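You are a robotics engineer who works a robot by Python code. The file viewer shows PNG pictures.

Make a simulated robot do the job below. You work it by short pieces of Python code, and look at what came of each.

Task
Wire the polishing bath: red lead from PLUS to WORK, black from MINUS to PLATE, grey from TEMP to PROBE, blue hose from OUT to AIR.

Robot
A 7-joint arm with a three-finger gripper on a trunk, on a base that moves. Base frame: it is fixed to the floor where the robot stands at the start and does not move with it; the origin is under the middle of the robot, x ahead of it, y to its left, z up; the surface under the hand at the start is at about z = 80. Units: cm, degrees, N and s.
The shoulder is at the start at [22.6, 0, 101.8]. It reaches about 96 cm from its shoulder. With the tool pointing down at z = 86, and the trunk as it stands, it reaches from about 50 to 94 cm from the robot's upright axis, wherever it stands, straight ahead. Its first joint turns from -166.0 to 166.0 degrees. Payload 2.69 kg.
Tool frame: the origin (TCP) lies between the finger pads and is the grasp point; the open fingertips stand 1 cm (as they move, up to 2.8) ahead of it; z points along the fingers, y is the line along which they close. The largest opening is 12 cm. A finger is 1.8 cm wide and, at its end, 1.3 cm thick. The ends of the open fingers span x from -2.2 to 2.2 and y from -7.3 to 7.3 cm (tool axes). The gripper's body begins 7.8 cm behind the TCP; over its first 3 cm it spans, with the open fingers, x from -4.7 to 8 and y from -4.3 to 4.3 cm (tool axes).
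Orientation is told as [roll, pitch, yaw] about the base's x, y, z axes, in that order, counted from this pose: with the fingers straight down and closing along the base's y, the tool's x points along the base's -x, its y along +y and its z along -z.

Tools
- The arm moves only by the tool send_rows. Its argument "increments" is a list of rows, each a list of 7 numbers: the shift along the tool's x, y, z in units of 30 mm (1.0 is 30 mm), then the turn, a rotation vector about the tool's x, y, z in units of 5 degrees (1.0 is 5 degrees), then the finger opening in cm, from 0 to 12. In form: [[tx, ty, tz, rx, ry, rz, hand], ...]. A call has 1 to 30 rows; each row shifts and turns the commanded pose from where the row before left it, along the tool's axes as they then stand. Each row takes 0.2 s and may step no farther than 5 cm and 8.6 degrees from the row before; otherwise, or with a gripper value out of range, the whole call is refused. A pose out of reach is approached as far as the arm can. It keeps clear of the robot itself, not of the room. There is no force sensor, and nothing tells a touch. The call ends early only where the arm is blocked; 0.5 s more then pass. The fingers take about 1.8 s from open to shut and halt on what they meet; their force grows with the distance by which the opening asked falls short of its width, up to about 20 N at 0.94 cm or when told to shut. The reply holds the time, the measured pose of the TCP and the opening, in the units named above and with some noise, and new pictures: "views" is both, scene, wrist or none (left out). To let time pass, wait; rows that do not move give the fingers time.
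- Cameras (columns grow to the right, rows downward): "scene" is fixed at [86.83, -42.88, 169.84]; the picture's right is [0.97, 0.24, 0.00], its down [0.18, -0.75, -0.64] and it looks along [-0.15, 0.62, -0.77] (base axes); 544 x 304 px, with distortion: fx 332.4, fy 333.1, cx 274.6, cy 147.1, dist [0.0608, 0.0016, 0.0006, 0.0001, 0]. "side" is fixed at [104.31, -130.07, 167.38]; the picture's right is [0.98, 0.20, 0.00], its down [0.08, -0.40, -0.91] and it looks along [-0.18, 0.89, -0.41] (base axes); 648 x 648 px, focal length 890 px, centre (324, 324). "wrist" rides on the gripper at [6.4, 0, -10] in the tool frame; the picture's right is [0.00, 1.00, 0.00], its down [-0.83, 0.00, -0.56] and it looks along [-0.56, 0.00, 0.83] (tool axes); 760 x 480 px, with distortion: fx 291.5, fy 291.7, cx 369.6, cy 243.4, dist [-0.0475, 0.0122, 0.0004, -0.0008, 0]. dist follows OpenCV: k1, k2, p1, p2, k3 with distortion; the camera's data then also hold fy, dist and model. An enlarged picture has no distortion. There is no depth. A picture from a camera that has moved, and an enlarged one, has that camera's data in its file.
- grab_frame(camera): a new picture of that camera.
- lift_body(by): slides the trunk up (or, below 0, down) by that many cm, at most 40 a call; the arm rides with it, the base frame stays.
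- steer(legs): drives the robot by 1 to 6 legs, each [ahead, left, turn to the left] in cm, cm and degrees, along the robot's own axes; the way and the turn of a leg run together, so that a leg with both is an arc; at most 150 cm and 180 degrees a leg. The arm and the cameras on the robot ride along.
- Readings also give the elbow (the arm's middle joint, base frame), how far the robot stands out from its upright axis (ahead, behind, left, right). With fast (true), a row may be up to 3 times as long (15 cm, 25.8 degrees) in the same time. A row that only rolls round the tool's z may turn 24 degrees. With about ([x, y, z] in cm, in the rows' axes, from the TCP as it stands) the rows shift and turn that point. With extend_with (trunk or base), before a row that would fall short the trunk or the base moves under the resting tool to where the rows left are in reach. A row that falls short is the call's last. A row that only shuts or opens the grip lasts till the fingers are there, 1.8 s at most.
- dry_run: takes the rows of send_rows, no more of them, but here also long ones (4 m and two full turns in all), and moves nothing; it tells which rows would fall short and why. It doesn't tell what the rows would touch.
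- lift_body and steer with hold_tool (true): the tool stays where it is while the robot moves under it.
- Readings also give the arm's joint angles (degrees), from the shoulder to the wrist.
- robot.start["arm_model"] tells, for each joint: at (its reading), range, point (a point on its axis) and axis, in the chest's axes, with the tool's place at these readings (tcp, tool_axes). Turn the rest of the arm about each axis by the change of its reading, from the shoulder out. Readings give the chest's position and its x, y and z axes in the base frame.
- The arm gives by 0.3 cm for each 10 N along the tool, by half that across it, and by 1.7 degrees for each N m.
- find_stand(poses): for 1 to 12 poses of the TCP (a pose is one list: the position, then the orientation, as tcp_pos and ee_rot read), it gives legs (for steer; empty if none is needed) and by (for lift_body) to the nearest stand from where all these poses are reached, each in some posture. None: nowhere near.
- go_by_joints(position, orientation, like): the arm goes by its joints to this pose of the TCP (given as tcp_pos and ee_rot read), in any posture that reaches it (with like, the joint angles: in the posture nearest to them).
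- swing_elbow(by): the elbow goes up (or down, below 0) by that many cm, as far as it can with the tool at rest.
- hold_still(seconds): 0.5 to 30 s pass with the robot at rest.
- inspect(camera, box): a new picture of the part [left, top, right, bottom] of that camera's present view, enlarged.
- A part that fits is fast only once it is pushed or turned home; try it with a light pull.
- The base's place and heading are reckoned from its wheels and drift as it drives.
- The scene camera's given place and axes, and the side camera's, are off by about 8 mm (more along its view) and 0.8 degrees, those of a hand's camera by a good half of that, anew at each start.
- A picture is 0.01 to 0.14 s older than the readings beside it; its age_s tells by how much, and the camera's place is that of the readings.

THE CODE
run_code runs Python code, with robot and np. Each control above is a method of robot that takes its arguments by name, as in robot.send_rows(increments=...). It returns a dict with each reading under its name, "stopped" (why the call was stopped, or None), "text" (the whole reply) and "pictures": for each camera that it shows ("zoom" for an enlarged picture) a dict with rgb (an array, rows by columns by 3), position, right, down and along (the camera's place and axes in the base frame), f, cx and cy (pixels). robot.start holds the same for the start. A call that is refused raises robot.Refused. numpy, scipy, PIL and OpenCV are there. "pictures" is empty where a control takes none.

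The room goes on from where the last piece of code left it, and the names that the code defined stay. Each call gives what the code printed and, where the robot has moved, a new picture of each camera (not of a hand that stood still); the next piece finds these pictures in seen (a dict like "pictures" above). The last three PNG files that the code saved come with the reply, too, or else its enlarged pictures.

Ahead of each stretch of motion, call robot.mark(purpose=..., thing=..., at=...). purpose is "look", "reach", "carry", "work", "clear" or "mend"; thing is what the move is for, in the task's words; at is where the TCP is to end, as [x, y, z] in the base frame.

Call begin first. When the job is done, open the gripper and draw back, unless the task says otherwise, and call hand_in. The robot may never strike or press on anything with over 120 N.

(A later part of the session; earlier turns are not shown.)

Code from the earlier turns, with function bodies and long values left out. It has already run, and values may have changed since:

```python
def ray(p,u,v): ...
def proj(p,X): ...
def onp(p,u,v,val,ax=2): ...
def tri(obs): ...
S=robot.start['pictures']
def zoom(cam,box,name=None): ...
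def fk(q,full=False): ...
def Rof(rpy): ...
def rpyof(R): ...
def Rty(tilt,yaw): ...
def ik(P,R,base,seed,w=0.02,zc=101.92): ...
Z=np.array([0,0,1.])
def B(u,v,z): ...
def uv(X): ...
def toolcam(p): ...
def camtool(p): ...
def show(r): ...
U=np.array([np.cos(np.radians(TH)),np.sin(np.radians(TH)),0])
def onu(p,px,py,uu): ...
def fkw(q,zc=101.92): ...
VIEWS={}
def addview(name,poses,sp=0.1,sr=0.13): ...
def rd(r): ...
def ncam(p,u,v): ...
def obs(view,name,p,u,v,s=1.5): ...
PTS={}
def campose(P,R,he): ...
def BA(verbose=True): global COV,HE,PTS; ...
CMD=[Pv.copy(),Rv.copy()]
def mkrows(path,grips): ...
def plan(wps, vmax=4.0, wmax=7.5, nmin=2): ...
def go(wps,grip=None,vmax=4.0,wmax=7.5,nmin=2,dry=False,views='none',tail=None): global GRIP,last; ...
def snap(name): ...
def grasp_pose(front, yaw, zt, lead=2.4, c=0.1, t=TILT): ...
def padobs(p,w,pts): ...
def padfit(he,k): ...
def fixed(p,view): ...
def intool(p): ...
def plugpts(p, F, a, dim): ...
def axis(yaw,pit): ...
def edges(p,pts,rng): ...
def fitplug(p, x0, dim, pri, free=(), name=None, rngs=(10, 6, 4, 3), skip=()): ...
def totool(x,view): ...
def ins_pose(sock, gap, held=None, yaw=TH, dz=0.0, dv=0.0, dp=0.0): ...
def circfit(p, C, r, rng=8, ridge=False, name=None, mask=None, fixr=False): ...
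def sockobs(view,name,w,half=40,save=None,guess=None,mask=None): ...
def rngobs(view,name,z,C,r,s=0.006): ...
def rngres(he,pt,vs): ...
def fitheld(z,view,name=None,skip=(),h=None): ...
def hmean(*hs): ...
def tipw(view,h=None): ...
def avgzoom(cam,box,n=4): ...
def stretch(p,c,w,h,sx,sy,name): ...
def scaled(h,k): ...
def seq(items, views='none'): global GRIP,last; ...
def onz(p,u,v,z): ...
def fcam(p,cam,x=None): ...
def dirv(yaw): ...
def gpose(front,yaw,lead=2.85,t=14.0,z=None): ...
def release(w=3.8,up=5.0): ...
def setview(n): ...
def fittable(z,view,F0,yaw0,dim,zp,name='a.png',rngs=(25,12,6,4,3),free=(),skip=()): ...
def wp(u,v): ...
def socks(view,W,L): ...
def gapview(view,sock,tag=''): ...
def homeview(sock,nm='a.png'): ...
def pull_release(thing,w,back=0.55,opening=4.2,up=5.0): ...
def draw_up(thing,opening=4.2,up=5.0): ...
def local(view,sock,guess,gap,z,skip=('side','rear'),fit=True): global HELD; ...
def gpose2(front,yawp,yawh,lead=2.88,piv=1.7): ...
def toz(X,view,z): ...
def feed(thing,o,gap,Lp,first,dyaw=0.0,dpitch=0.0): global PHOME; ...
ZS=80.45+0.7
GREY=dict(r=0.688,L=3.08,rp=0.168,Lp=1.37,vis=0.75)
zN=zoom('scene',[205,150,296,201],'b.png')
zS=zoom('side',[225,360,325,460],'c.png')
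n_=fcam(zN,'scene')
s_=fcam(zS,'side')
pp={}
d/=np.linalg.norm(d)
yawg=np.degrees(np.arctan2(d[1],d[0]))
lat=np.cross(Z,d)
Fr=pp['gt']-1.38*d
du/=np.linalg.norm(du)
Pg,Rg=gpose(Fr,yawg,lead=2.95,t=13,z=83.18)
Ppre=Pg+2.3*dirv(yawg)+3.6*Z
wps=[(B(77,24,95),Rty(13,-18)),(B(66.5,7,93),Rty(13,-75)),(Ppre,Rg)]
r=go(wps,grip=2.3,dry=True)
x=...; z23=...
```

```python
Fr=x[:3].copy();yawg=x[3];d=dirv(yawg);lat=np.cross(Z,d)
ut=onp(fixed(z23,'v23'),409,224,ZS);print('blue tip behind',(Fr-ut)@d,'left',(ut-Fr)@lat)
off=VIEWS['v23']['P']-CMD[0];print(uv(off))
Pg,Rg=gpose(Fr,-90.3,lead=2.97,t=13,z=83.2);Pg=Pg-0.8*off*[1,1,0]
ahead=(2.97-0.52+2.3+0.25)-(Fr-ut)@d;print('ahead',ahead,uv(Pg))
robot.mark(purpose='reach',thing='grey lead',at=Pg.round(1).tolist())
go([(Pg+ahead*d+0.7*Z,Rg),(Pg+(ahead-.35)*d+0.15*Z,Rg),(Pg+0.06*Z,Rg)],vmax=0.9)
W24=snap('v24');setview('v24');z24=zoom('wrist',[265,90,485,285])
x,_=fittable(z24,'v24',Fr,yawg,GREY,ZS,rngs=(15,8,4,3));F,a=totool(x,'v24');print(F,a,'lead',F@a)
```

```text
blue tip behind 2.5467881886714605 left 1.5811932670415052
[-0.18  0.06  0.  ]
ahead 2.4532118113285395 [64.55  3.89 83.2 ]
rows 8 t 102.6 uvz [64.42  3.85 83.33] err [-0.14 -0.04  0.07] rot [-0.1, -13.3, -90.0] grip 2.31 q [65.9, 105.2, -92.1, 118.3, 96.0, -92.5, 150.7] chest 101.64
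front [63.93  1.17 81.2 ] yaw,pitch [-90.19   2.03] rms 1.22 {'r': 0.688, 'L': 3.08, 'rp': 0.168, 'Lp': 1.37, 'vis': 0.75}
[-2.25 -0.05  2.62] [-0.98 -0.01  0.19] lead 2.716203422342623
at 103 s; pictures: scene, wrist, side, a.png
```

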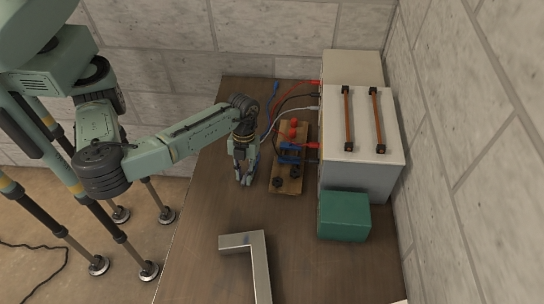

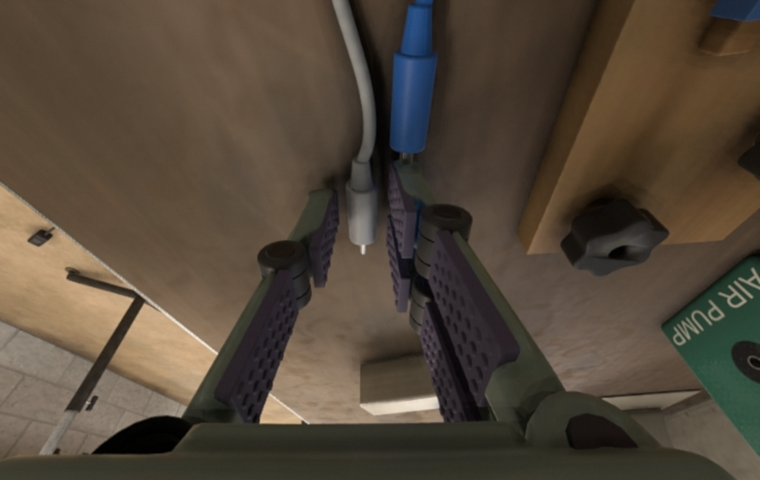

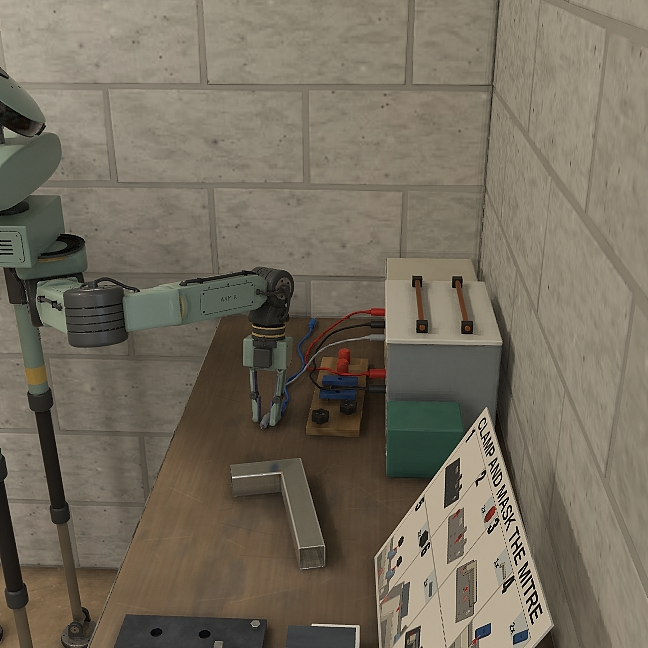

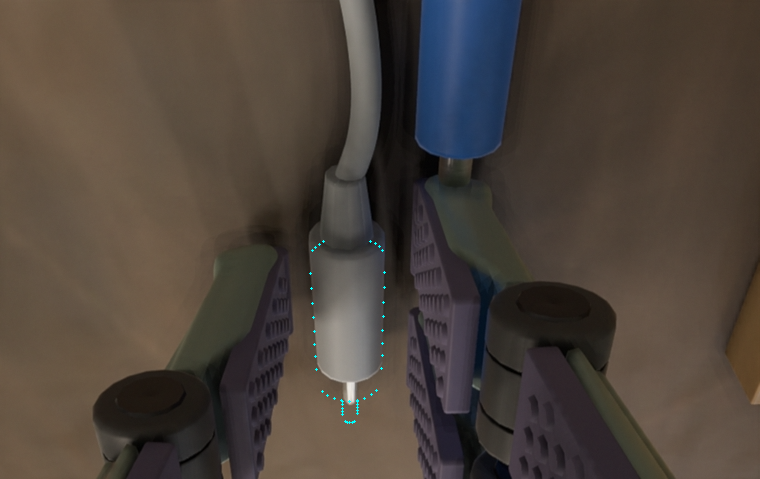

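```python
p=fixed(z24,'v24');F0=onp(p,349,381,ZS+0.69);F0[2]=ZS
x,_=fittable(z24,'v24',F0,yawg,GREY,ZS,rngs=(8,5,3));F,a=totool(x,'v24');print(F,a,'lead',F@a)
zS=zoom('side',[225,345,325,445],'b.png')
```

```text
front [64.    1.64 81.09] yaw,pitch [-89.96  -0.48] rms 0.78 {'r': 0.688, 'L': 3.08, 'rp': 0.168, 'Lp': 1.37, 'vis': 0.75}
[-1.76 -0.05  2.63] [-0.97 -0.    0.24] lead 2.3301516549199217
at 103 s; pictures: a.png, b.png
```

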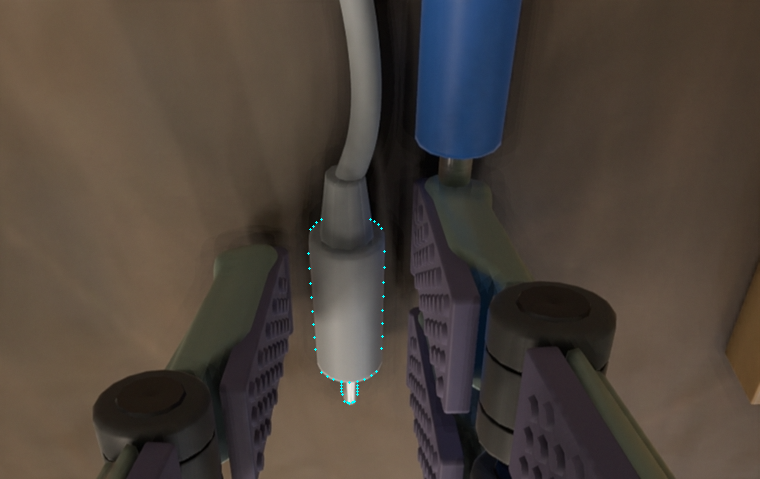

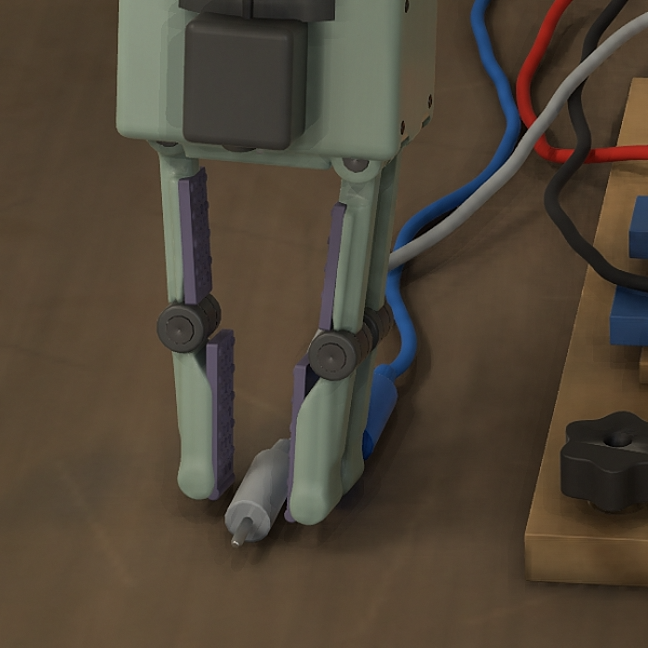

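```python
Pg=CMD[0]-0.75*dirv(-90.1)-0.14*Z
robot.mark(purpose='reach',thing='grey lead',at=Pg.round(1).tolist())
go([(Pg,Rg)],vmax=0.8,tail=[0.0])
W25=snap('v25');setview('v25');z25=zoom('wrist',[285,160,445,285])
x,d,e,sd=fitplug(fixed(z25,'v25'),np.r_[x[:3]-0.1*dirv(-90),-90,0],GREY,lambda x:[x[4]/.3,(x[2]-81.08)/.03],rngs=(20,10,4,3),name='a.png')
F,a=totool(x,'v25');HELD=dict(F=F,a=a,dim=GREY);print(uv(x[:3]),x[3:],F,a,np.degrees(np.arctan2(a[2],-a[0])),'lead',F@a,e)
```

```text
rows 4 t 104.2 uvz [64.55  4.71 83.14] err [-0.12  0.08  0.02] rot [0.0, -12.8, -90.2] grip 1.4 q [64.9, 104.8, -92.0, 118.2, 96.2, -92.5, 151.7] chest 101.64
[64.13  1.67 81.04] [-88.62  -0.19] [-2.59  0.06  2.71] [-0.97  0.03  0.22] 12.85140465959293 lead 3.1307965320552813 1.2686110303614144
at 104 s; pictures: scene, wrist, side, a.png
```

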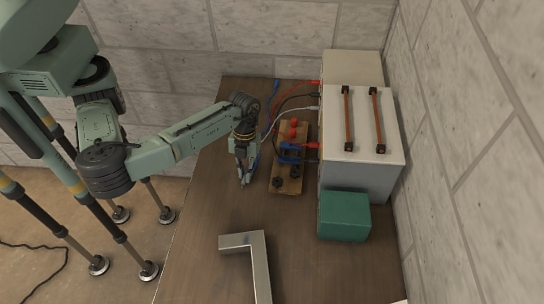

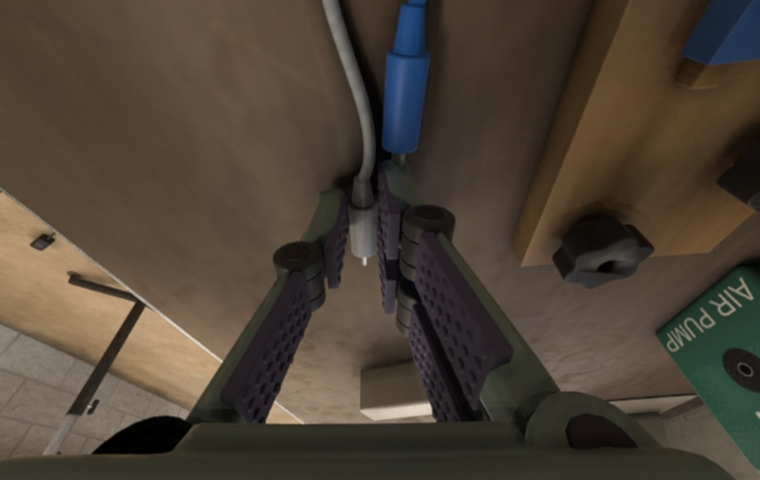

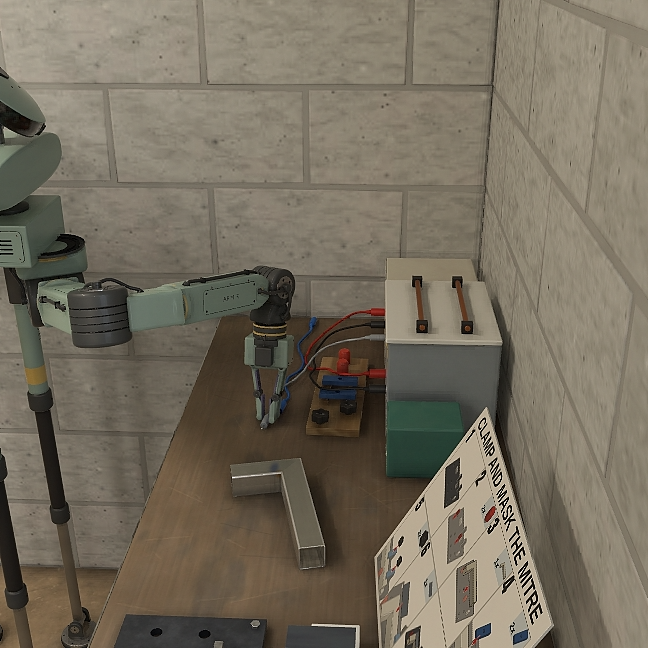

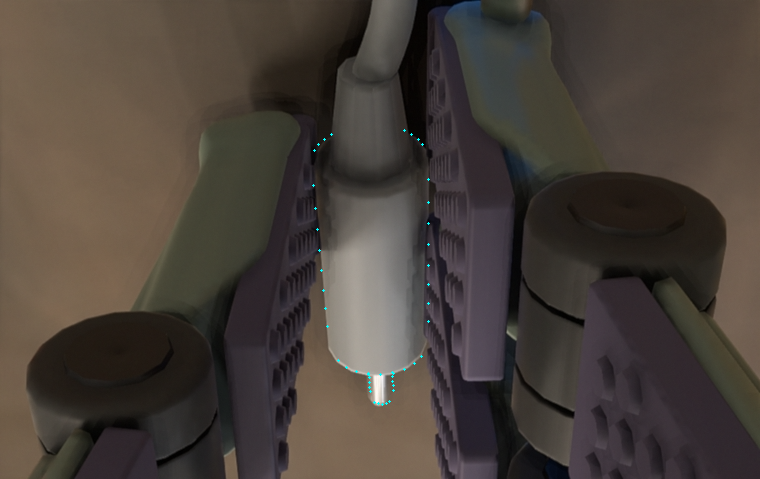

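```python
a=HELD['a'].copy();a[1]=0.015;HELD['a']=a/np.linalg.norm(a);HELD['F'][1]=0.03
Pi,Ri=ins_pose(B(87.3,22.02,85.27),0.7,dz=0.0);print(uv(Pi),rpyof(Ri))
wps=[(Pg+B(0.3,0.3,5),Rty(13,-86)),(B(70,14,95),Rty(13,-35)),(B(80,21.7,93),Rty(13,5)),(Pi+B(-0.3,0,2),Ri),(Pi,Ri)]
robot.mark(purpose='carry',thing='grey lead',at=Pi.round(1).tolist())
r=go(wps,vmax=3.0,wmax=7,dry=True)
if 'every row' in r['text']:
    go(wps,vmax=3.0,wmax=7)
    W26=snap('v26');setview('v26');z26=zoom('wrist',[285,160,445,300],'c.png')
    gapview('v26','PROBE')
```

```text
[82.1  22.04 87.33] [  0.   -12.85   8.14]
19 every row is in reach
rows 19 t 108.4 uvz [81.91 21.95 87.43] err [-0.19 -0.09  0.1 ] rot [-0.2, -13.2, 8.2] grip 1.4 q [37.8, 98.6, -86.0, 91.8, 87.8, -86.2, 55.5] chest 101.85
scene pred tip [463.75 281.21] sock [636.25 280.15] px/cm u [185.04   5.07] z [ 17.13 -62.93] v [ -0.22 -67.26]
side pred tip [340.79 296.2 ] sock [635.44 302.84] px/cm u [313.53   2.77] z [   7.17 -140.58] v [ -3.76 -69.17]
at 108 s; pictures: scene, wrist, side, c.png, a.png, b.png
```

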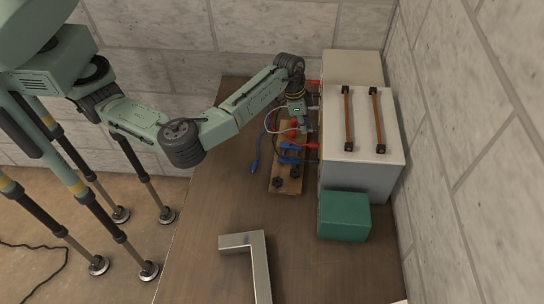

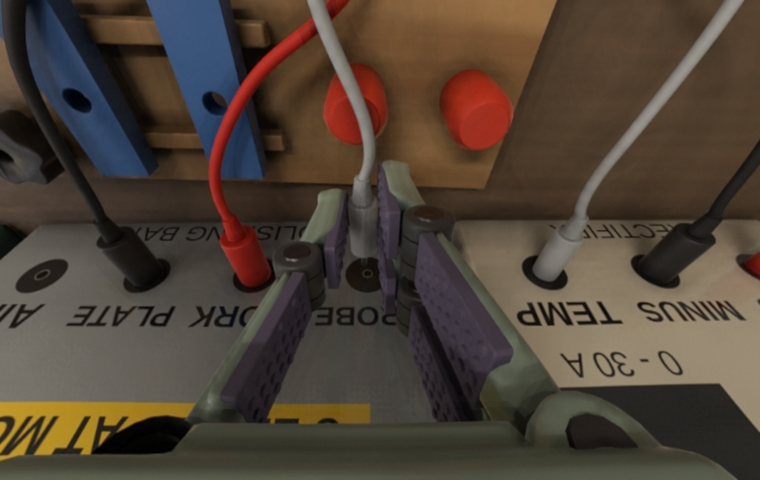

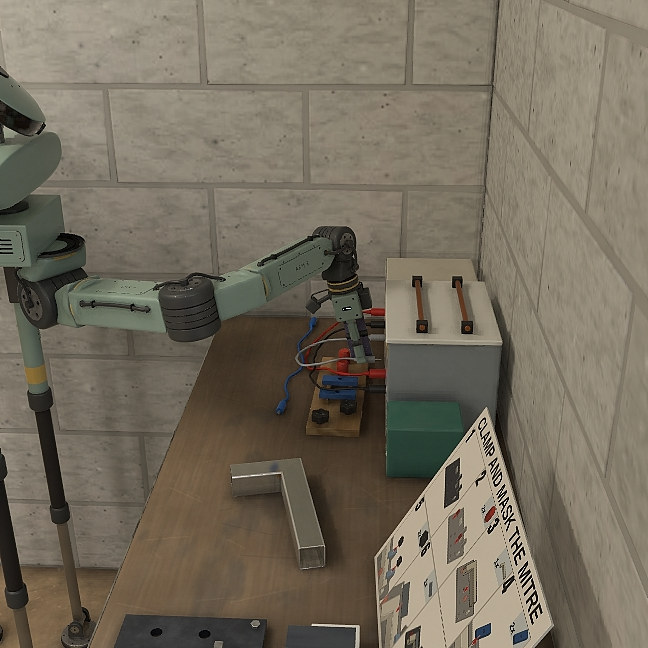

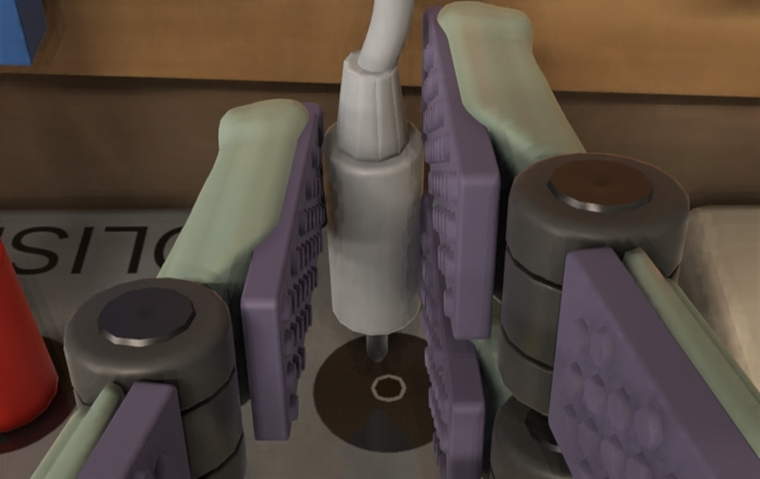

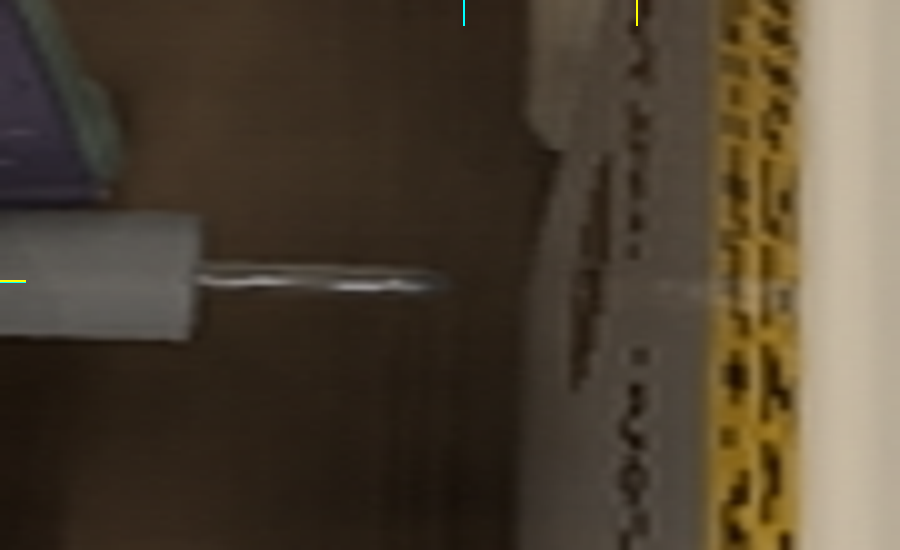

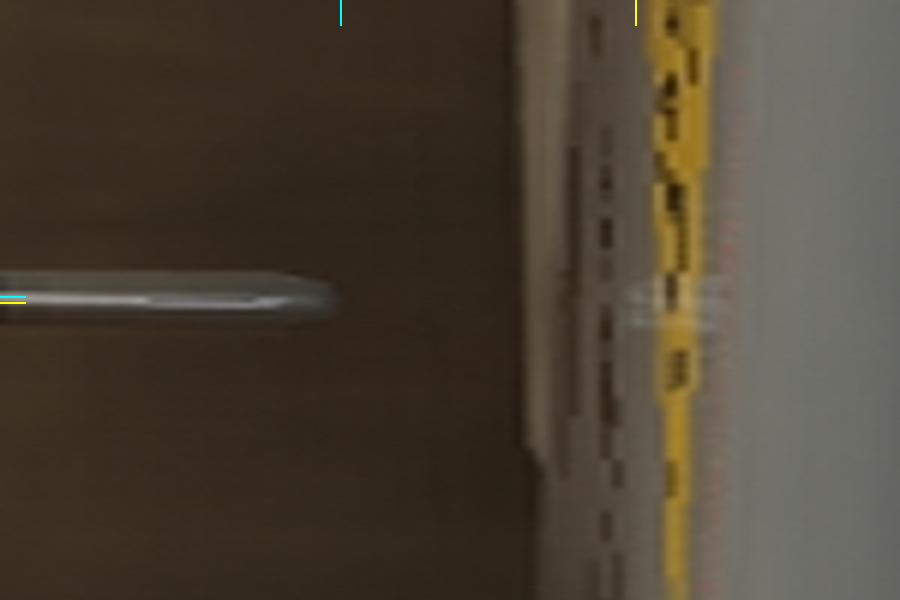

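```python
o=local('v26','PROBE',(367.5,273.5),0.75,z26,skip=())
zs=zoom('side',[285,310,395,420],'b.png')
```

```text
plug front [85.18 21.89 85.32] yaw,pitch [8.5  0.36] tip [86.55 21.88 85.32] rms 0.72 | tool F [-2.63  0.01  2.75] tilt 12.78 tip [-3.97  0.01  3.05]
socket [87.41 22.05 85.31] | by models: gap 0.85 dv,dz [-0.17  0.01] | by given gap: dv,dz [-0.18 -0.08]
at 108 s; pictures: a.png, b.png
```

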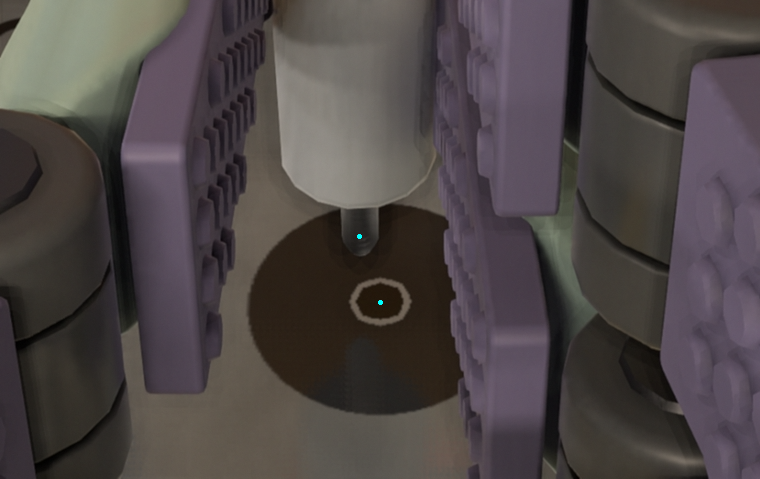

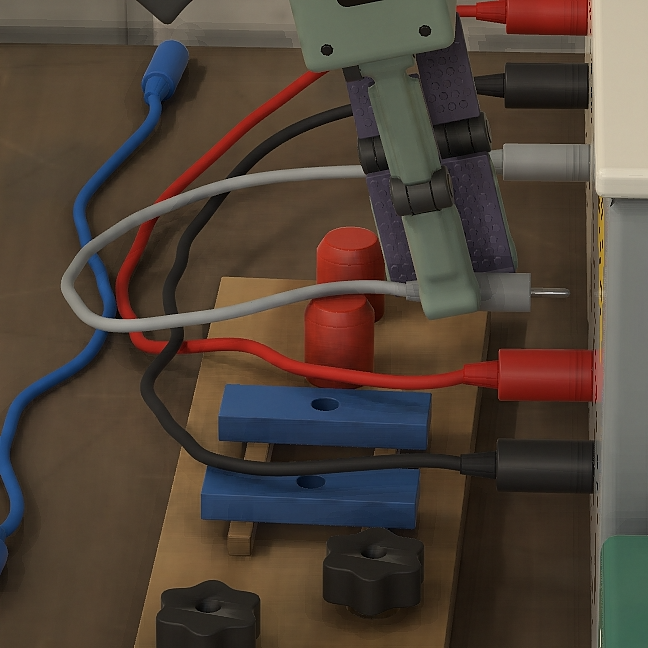

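```python
z=feed('grey lead',[0,-0.18,-0.02],0.75,1.38,0.35,dyaw=0.4)
zz=zoom('wrist',[300,215,427,295],'a.png')
```

```text
rows 4 t 109.6 uvz [83.02 22.18 87.52] err [-0.18 -0.01  0.17] rot [-0.1, -12.9, 8.6] grip 1.4 q [36.3, 98.3, -86.0, 88.9, 87.8, -86.5, 53.6] chest 101.85
at 110 s; pictures: scene, wrist, side, a.png
```

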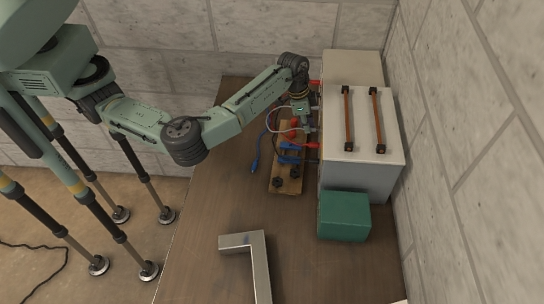

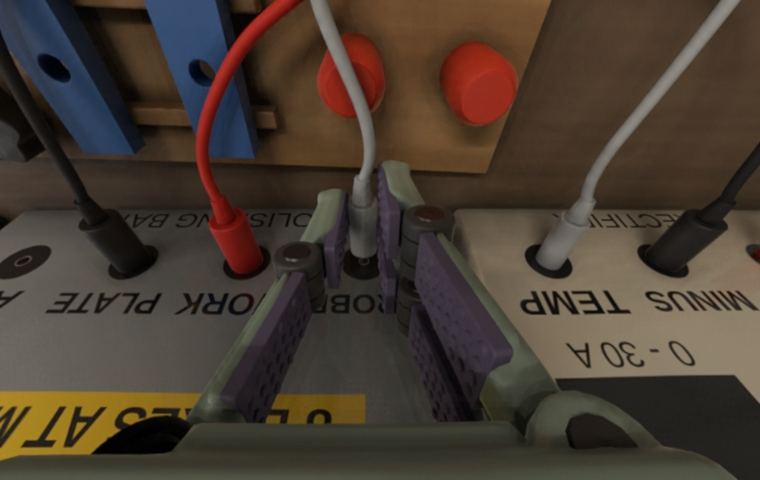

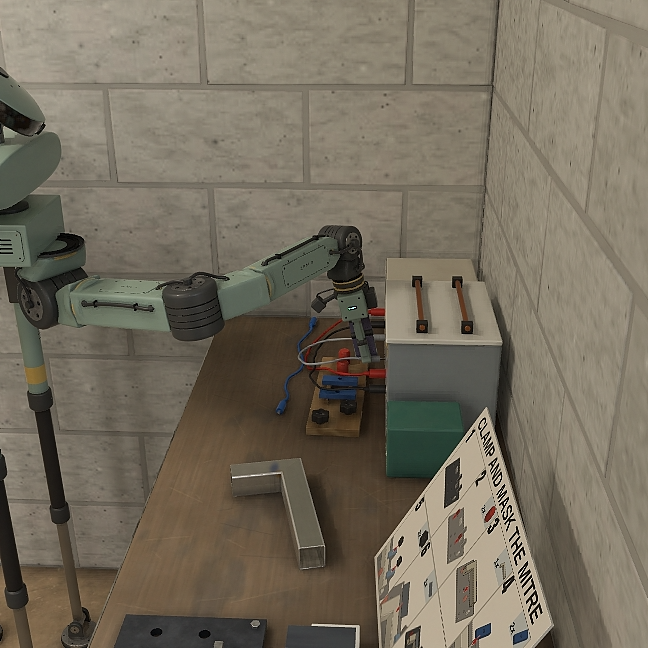

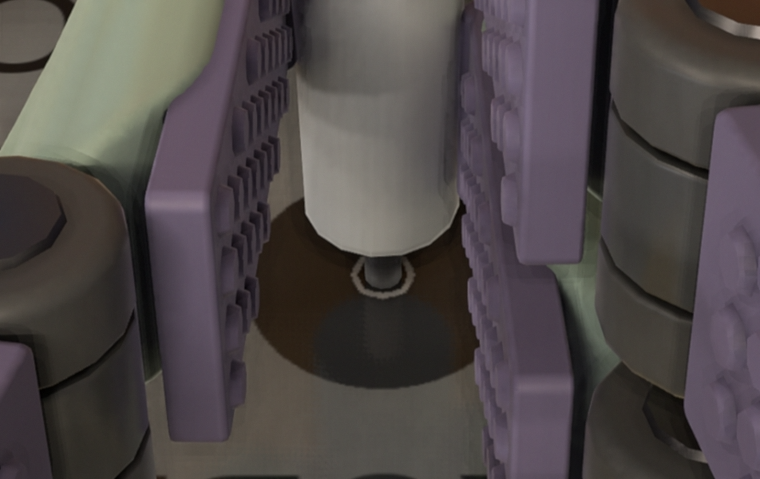

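```python
go([(PHOME+0.45*U-0.08*Z,CMD[1])],vmax=0.5)
homeview('PROBE');z=zoom('wrist',[265,150,465,330],'b.png')
```

```text
rows 5 t 110.7 uvz [84.3  22.06 87.45] err [-0.38 -0.12  0.18] rot [-0.3, -12.6, 8.5] grip 1.4 q [34.7, 98.0, -86.1, 85.6, 87.7, -86.9, 51.8] chest 101.86
a.png origin 141 247 scale 3 3
at 111 s; pictures: scene, wrist, side, a.png, b.png
```

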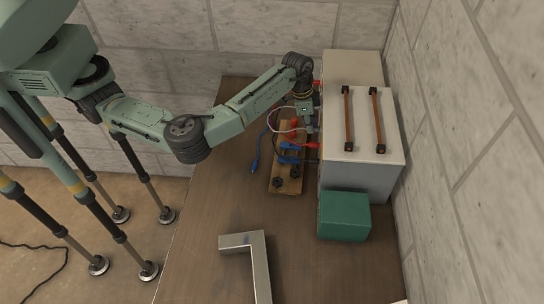

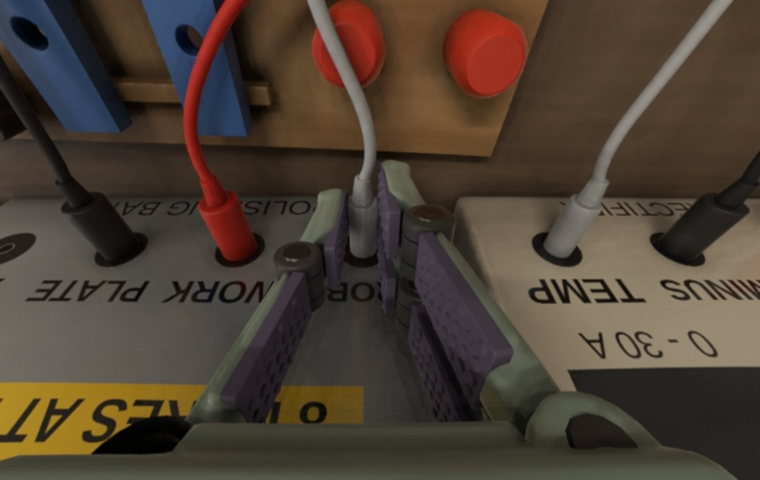

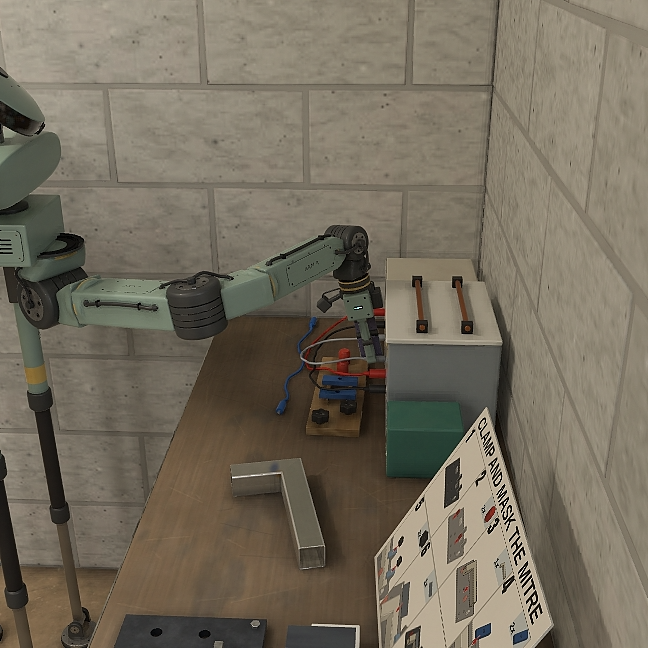

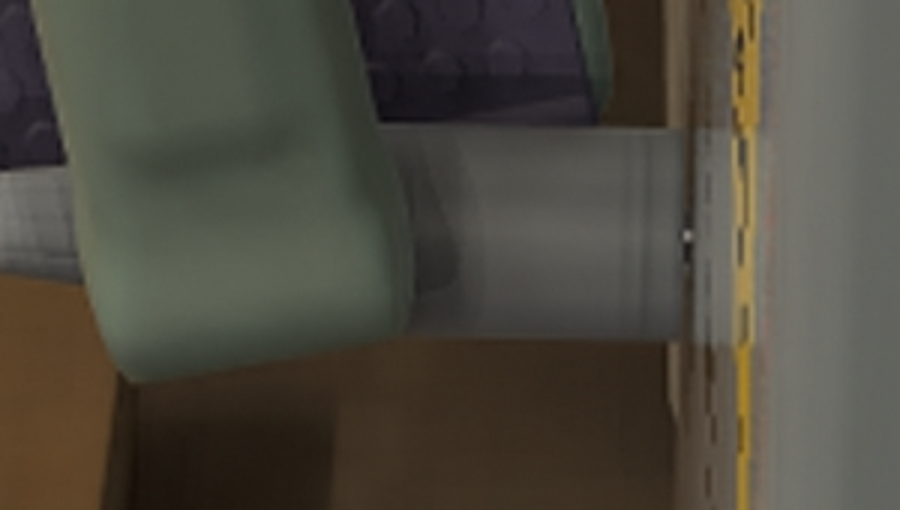

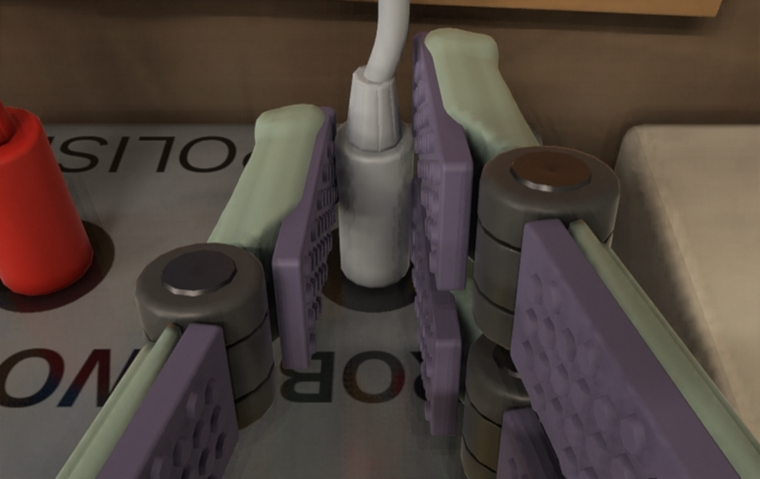

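```python
go([(CMD[0]+0.18*U-0.02*Z,CMD[1])],vmax=0.5)
homeview('PROBE')
zN=zoom('scene',[215,75,335,195],'b.png');zS=zoom('side',[265,305,385,425],'c.png')
```

```text
rows 2 t 111.2 uvz [84.31 22.06 87.46] err [-0.55 -0.12  0.21] rot [-0.4, -12.3, 8.7] grip 1.4 q [34.5, 98.0, -86.1, 85.1, 87.9, -87.1, 51.5] chest 101.88
a.png origin 141 247 scale 3 3
at 111 s; pictures: scene, wrist, side, a.png, b.png, c.png
```

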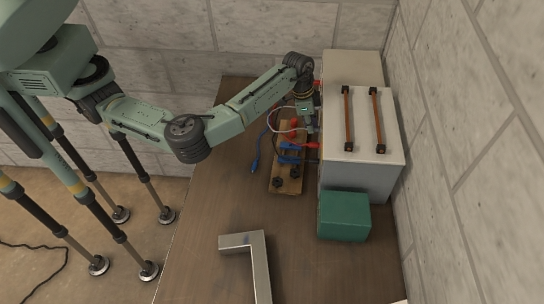

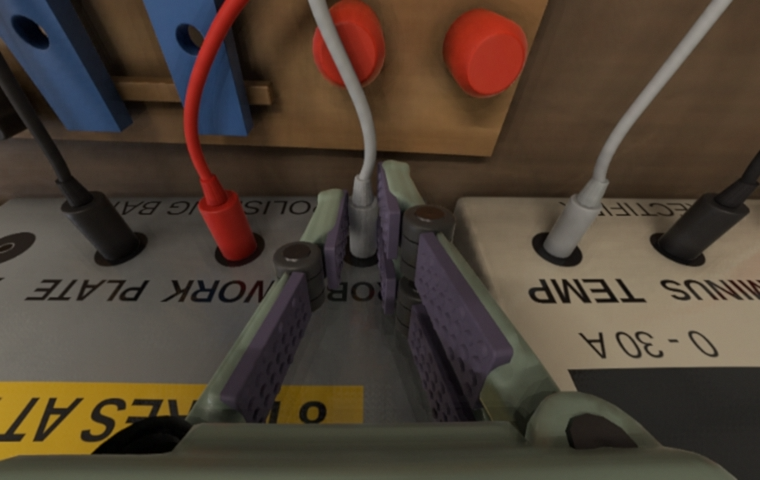

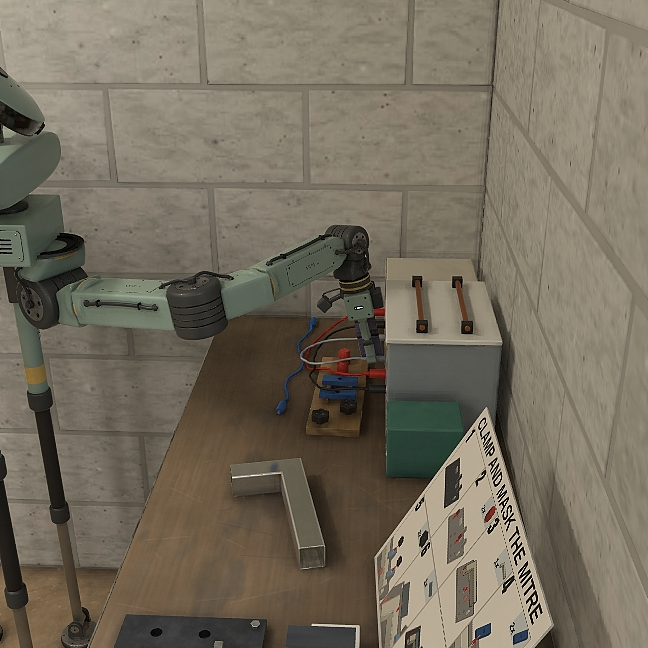

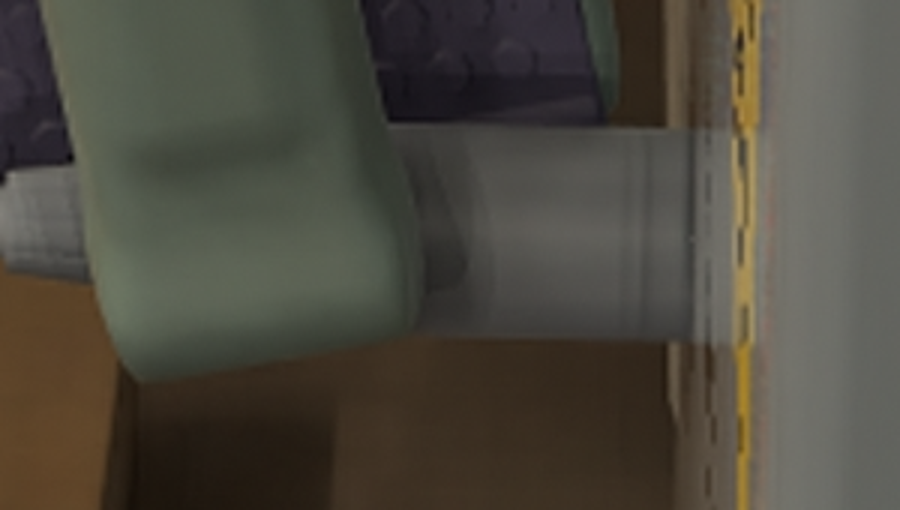

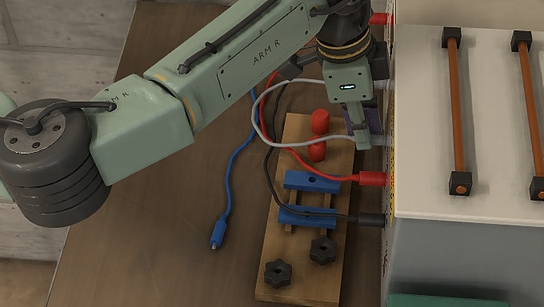

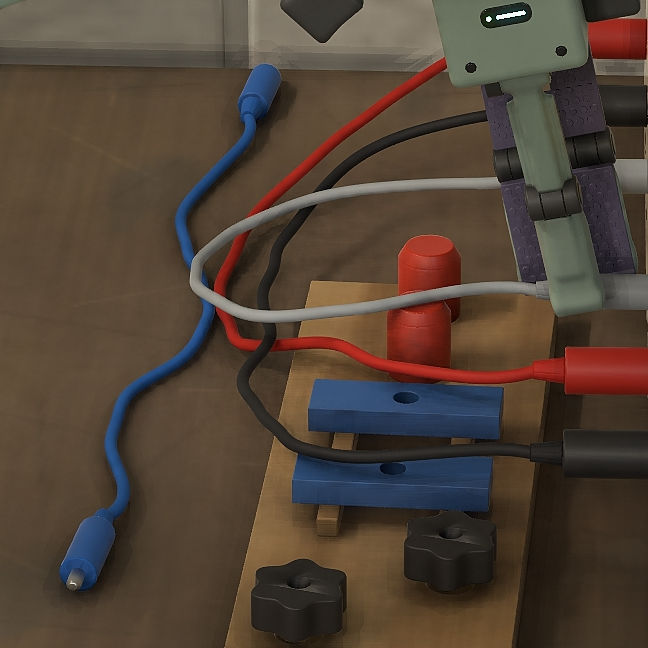

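```python
n_=fcam(zN,'scene');s_=fcam(zS,'side')
ut=0.5*(onp(n_,213,249,ZS)+onp(s_,74,586,ZS));ur=0.5*(onp(n_,223,219,ZS)+onp(s_,106,514,ZS));d=ut-ur;yawu=np.degrees(np.arctan2(d[1],d[0]));print(uv(ut),uv(ur),yawu)
print('far',uv(onp(s_,248,116,ZS)),uv(onp(s_,266,78,ZS)))
for k,a,b in (('grey tip',(253,118),(195,275)),('red',(262,112),(222,290)),('black',(266,165),(244,385))): print(k,*[uv(x) if i==0 else x for i,x in enumerate(tri([(n_,*a),(s_,*b)]))])
pull_release('grey lead',1.31,back=0.42)
homeview('PROBE','b.png')
Fr=ut-0.9*dirv(yawu);Pg,Rg=gpose(Fr,yawu,lead=2.9,t=13,z=83.15);Ppre=Pg-4*Rg[:,2]
P1,R=CMD[0].copy(),CMD[1].copy()
robot.mark(purpose='clear',thing='grey lead',at=(P1+5*Z).round(1).tolist())
seq([(P1,R,3.0),(P1,R,3.0),(P1+0.7*Z,R,3.0),(P1+2.6*Z-0.3*U,R,3.0),(P1+5*Z-1.3*U,R,3.0)])
robot.mark(purpose='reach',thing='blue hose',at=Pg.round(1).tolist())
wps=[(B(78,18,95),Rty(13,-18)),(B(69,11.5,93),Rty(13,-75)),(Ppre,Rg)]
r=go(wps,grip=3.4,dry=True)
if 'every row' in r['text']:
    go(wps,grip=3.4)
    W27=snap('v27');setview('v27');z27=zoom('wrist',[285,135,445,255])
    x,BLUE=fittable(z27,'v27',Fr,yawu,dict(r=.688,L=3.08,rp=.27,Lp=1.0,vis=.68),81.1,free=('r','L','Lp'),skip=('pin',))
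```

```text
[66.39  6.11 81.15] [67.08 11.15 81.15] -88.76951577463025
far [70.22 47.32 81.15] [70.77 51.46 81.15]
grey tip [69.41 26.55 83.59] [0.01, 0.01]
red [70.25 30.17 81.15] [0.05, 0.05]
black [71.81 19.03 82.65] [0.01, 0.01]
rows 4 t 112.4 uvz [84.02 22.08 87.39] err [-0.02 -0.11  0.14] rot [0.1, -13.5, 8.4] grip 1.4 chest 101.6
b.png origin 141 247 scale 3 3
rows 5 t 114.1 uvz [82.47 22.2  92.47] err [-0.27  0.02  0.22] rot [-0.1, -13.1, 8.4] grip 3.02 chest 102.11
15 every row is in reach
rows 15 t 117.6 uvz [66.91 10.84 87.2 ] err [-0.12  0.07  0.15] rot [0.1, -12.8, -88.9] grip 3.44 q [55.1, 107.5, -88.7, 112.9, 101.2, -96.1, 155.1] chest 101.65
front [66.59  7.12 81.1 ] yaw,pitch [-88.46   0.11] rms 0.94 {'r': 0.691, 'L': 3.057, 'rp': 0.27, 'Lp': 0.932, 'vis': 0.68}
at 118 s; pictures: scene, wrist, side, b.png, a.png
```

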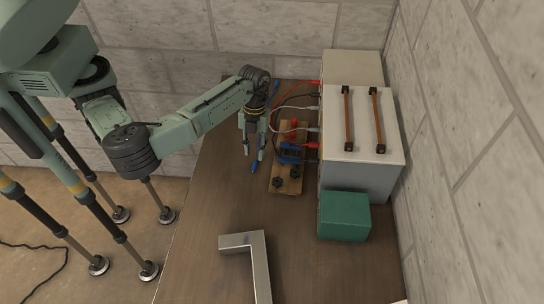

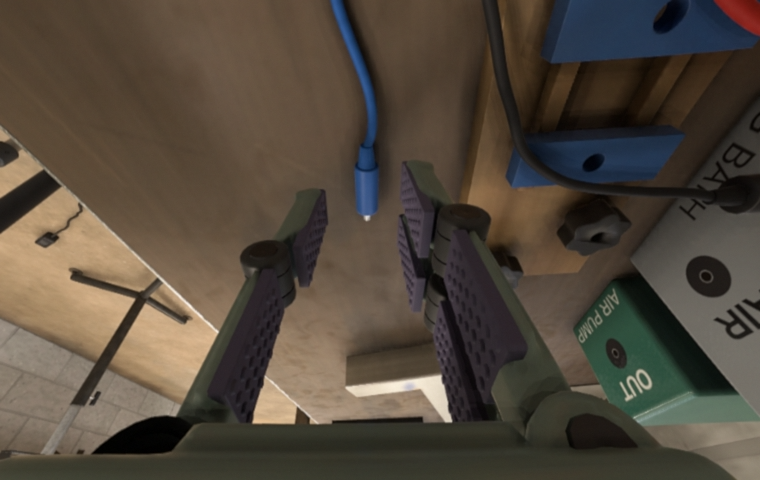

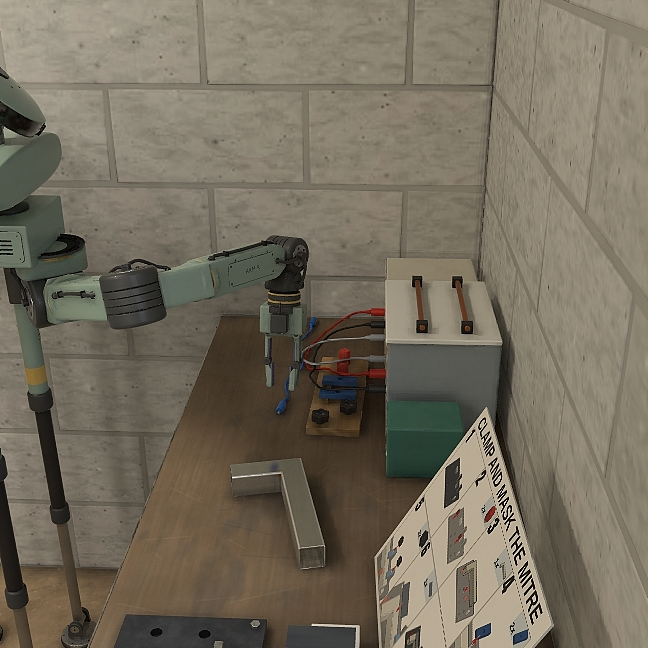

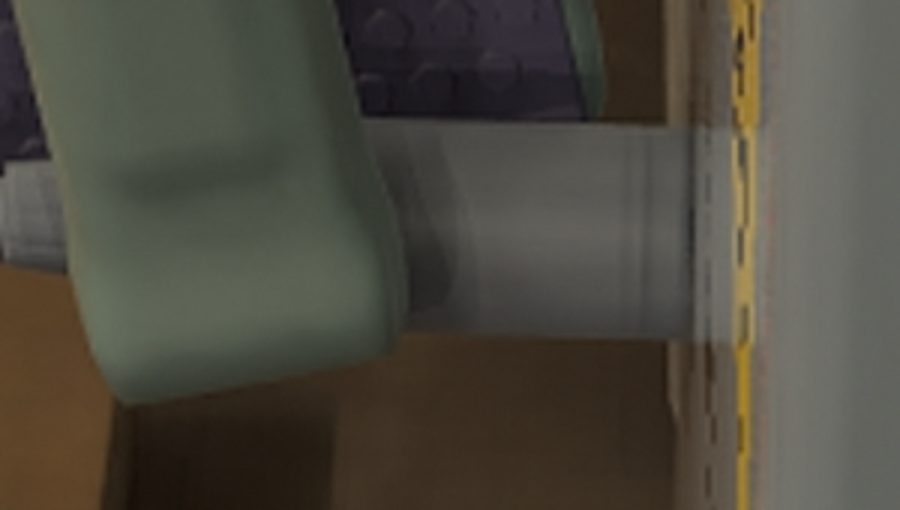

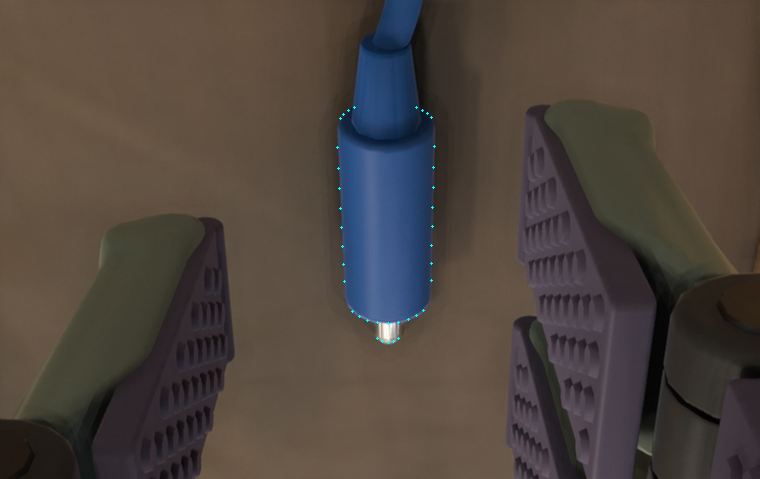

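```python
BLUE=dict(r=.69,L=3.07,rp=.27,Lp=.93,vis=.68)
off=VIEWS['v27']['P']-CMD[0];print(uv(off))
Pg,Rg=gpose(x[:3],-88.5,lead=2.93,t=13,z=83.1);Pg=Pg-0.8*off*[1,1,0];print(uv(Pg))
robot.mark(purpose='reach',thing='blue hose',at=Pg.round(1).tolist())
go([(Pg,Rg)],grip=2.8,vmax=1.5,tail=[0.0])
W28=snap('v28');setview('v28');z28=zoom('wrist',[285,160,445,285])
x,d,e,sd=fitplug(fixed(z28,'v28'),x[:5],BLUE,lambda x:[x[4]/.3,(x[2]-81.08)/.03],rngs=(15,8,4,3),name='a.png',skip=('pin',))
F,a=totool(x,'v28');HELD=dict(F=F,a=a,dim=BLUE);print(uv(x[:3]),x[3:],F,a,np.degrees(np.arctan2(a[2],-a[0])),'lead',F@a,e)
```

```text
[-0.11  0.14  0.14]
[67.06  9.91 83.1 ]
rows 6 t 120.1 uvz [66.85  9.89 83.18] err [-0.21 -0.01  0.08] rot [0.3, -12.9, -88.5] grip 1.42 q [55.7, 105.0, -93.0, 114.2, 96.8, -92.8, 154.9] chest 101.65
[66.51  7.19 81.09] [-88.68   0.21] [-2.24 -0.01  2.6 ] [-0.98 -0.01  0.22] 12.66317653706479 lead 2.755711816904535 0.7113312112850684
at 120 s; pictures: scene, wrist, side, a.png
```

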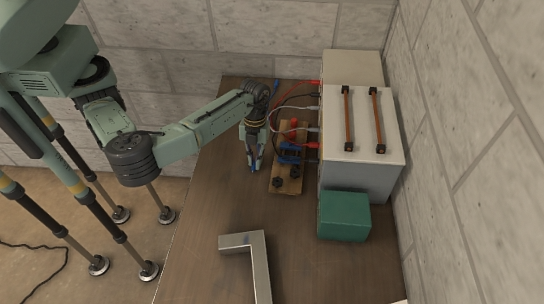

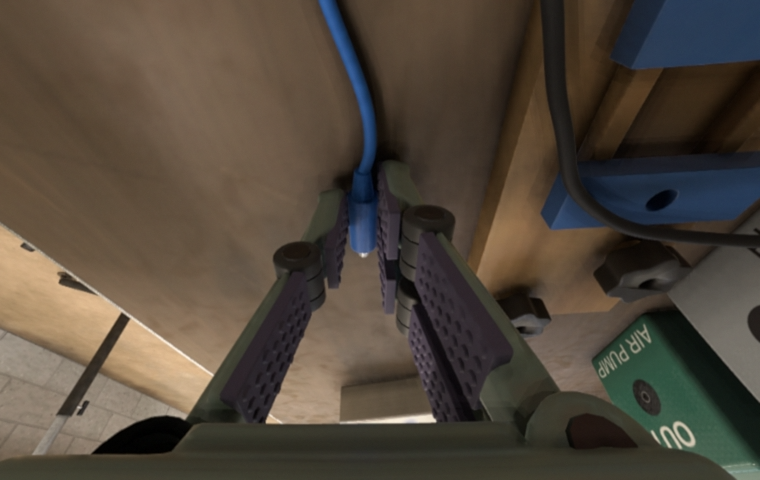

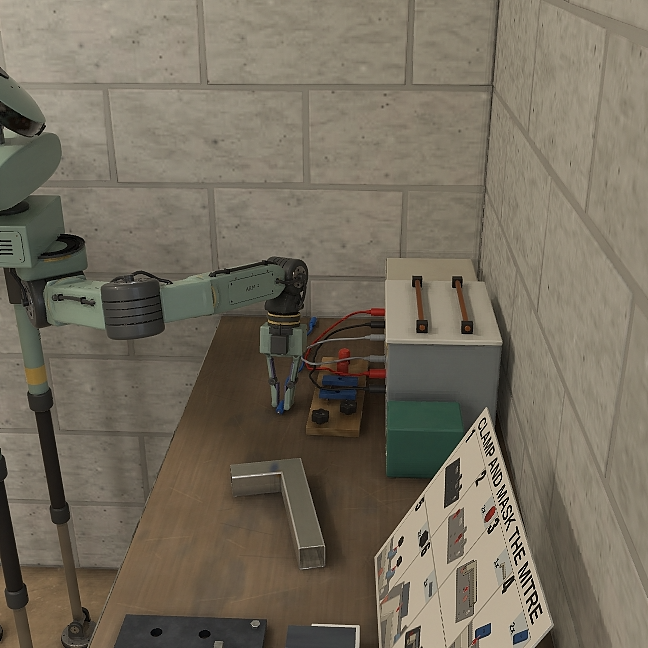

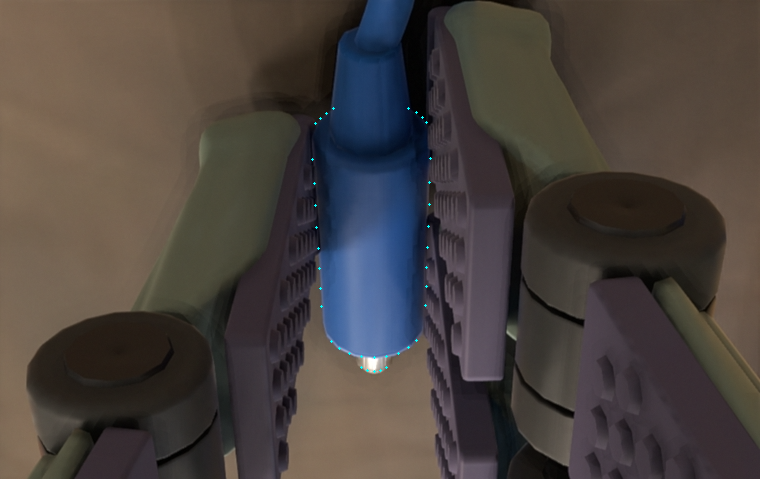

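```python
print('tube',[uv(tri([(fcam(S['scene'],'scene'),*a),(fcam(S['side'],'side'),*b)])[0]) for a,b in (((219,235),(231,464)),((263,230),(302,459)))])
Pi,Ri=ins_pose(B(87.1,-9.22,85.27),0.9,dz=0.0);print(uv(Pi),rpyof(Ri))
wps=[(Pg+B(-0.8,-1.5,4),Rty(13,-90)),(B(63,-1,90),Rty(13,-82)),(B(66,-7,91),Rty(13,-48)),(B(76,-9.2,89.5),Rty(13,0)),(Pi,Ri)]
robot.mark(purpose='carry',thing='blue hose',at=Pi.round(1).tolist())
r=go(wps,vmax=2.8,wmax=7,dry=True)
if 'every row' in r['text']:
    go(wps,vmax=2.8,wmax=7)
    W29=snap('v29');setview('v29');z29=zoom('wrist',[285,160,445,300],'c.png')
    PTS['OUT']=B(87.0,-9.22,85.27);gapview('v29','OUT')
```

```text
tube [array([ 60.6 , -16.92,  84.41]), array([ 72.26, -14.54,  84.2 ])]
[82.51 -9.23 87.32] [  0.   -12.66   9.36]
22 every row is in reach
rows 22 t 125.0 uvz [82.48 -9.19 87.24] err [-0.04  0.04 -0.08] rot [0.0, -12.7, 9.4] grip 1.42 q [63.0, 95.1, -83.5, 79.8, 90.3, -85.1, 17.0] chest 101.67
scene pred tip [437.69 269.41] sock [636.65 280.08] px/cm u [226.18   7.77] z [ 20.29 -55.21] v [  0.28 -99.94]
side pred tip [314.45 302.67] sock [638.59 302.17] px/cm u [370.26   4.01] z [   8.46 -159.33] v [ -4.42 -96.56]
at 125 s; pictures: scene, wrist, side, c.png, a.png, b.png
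```

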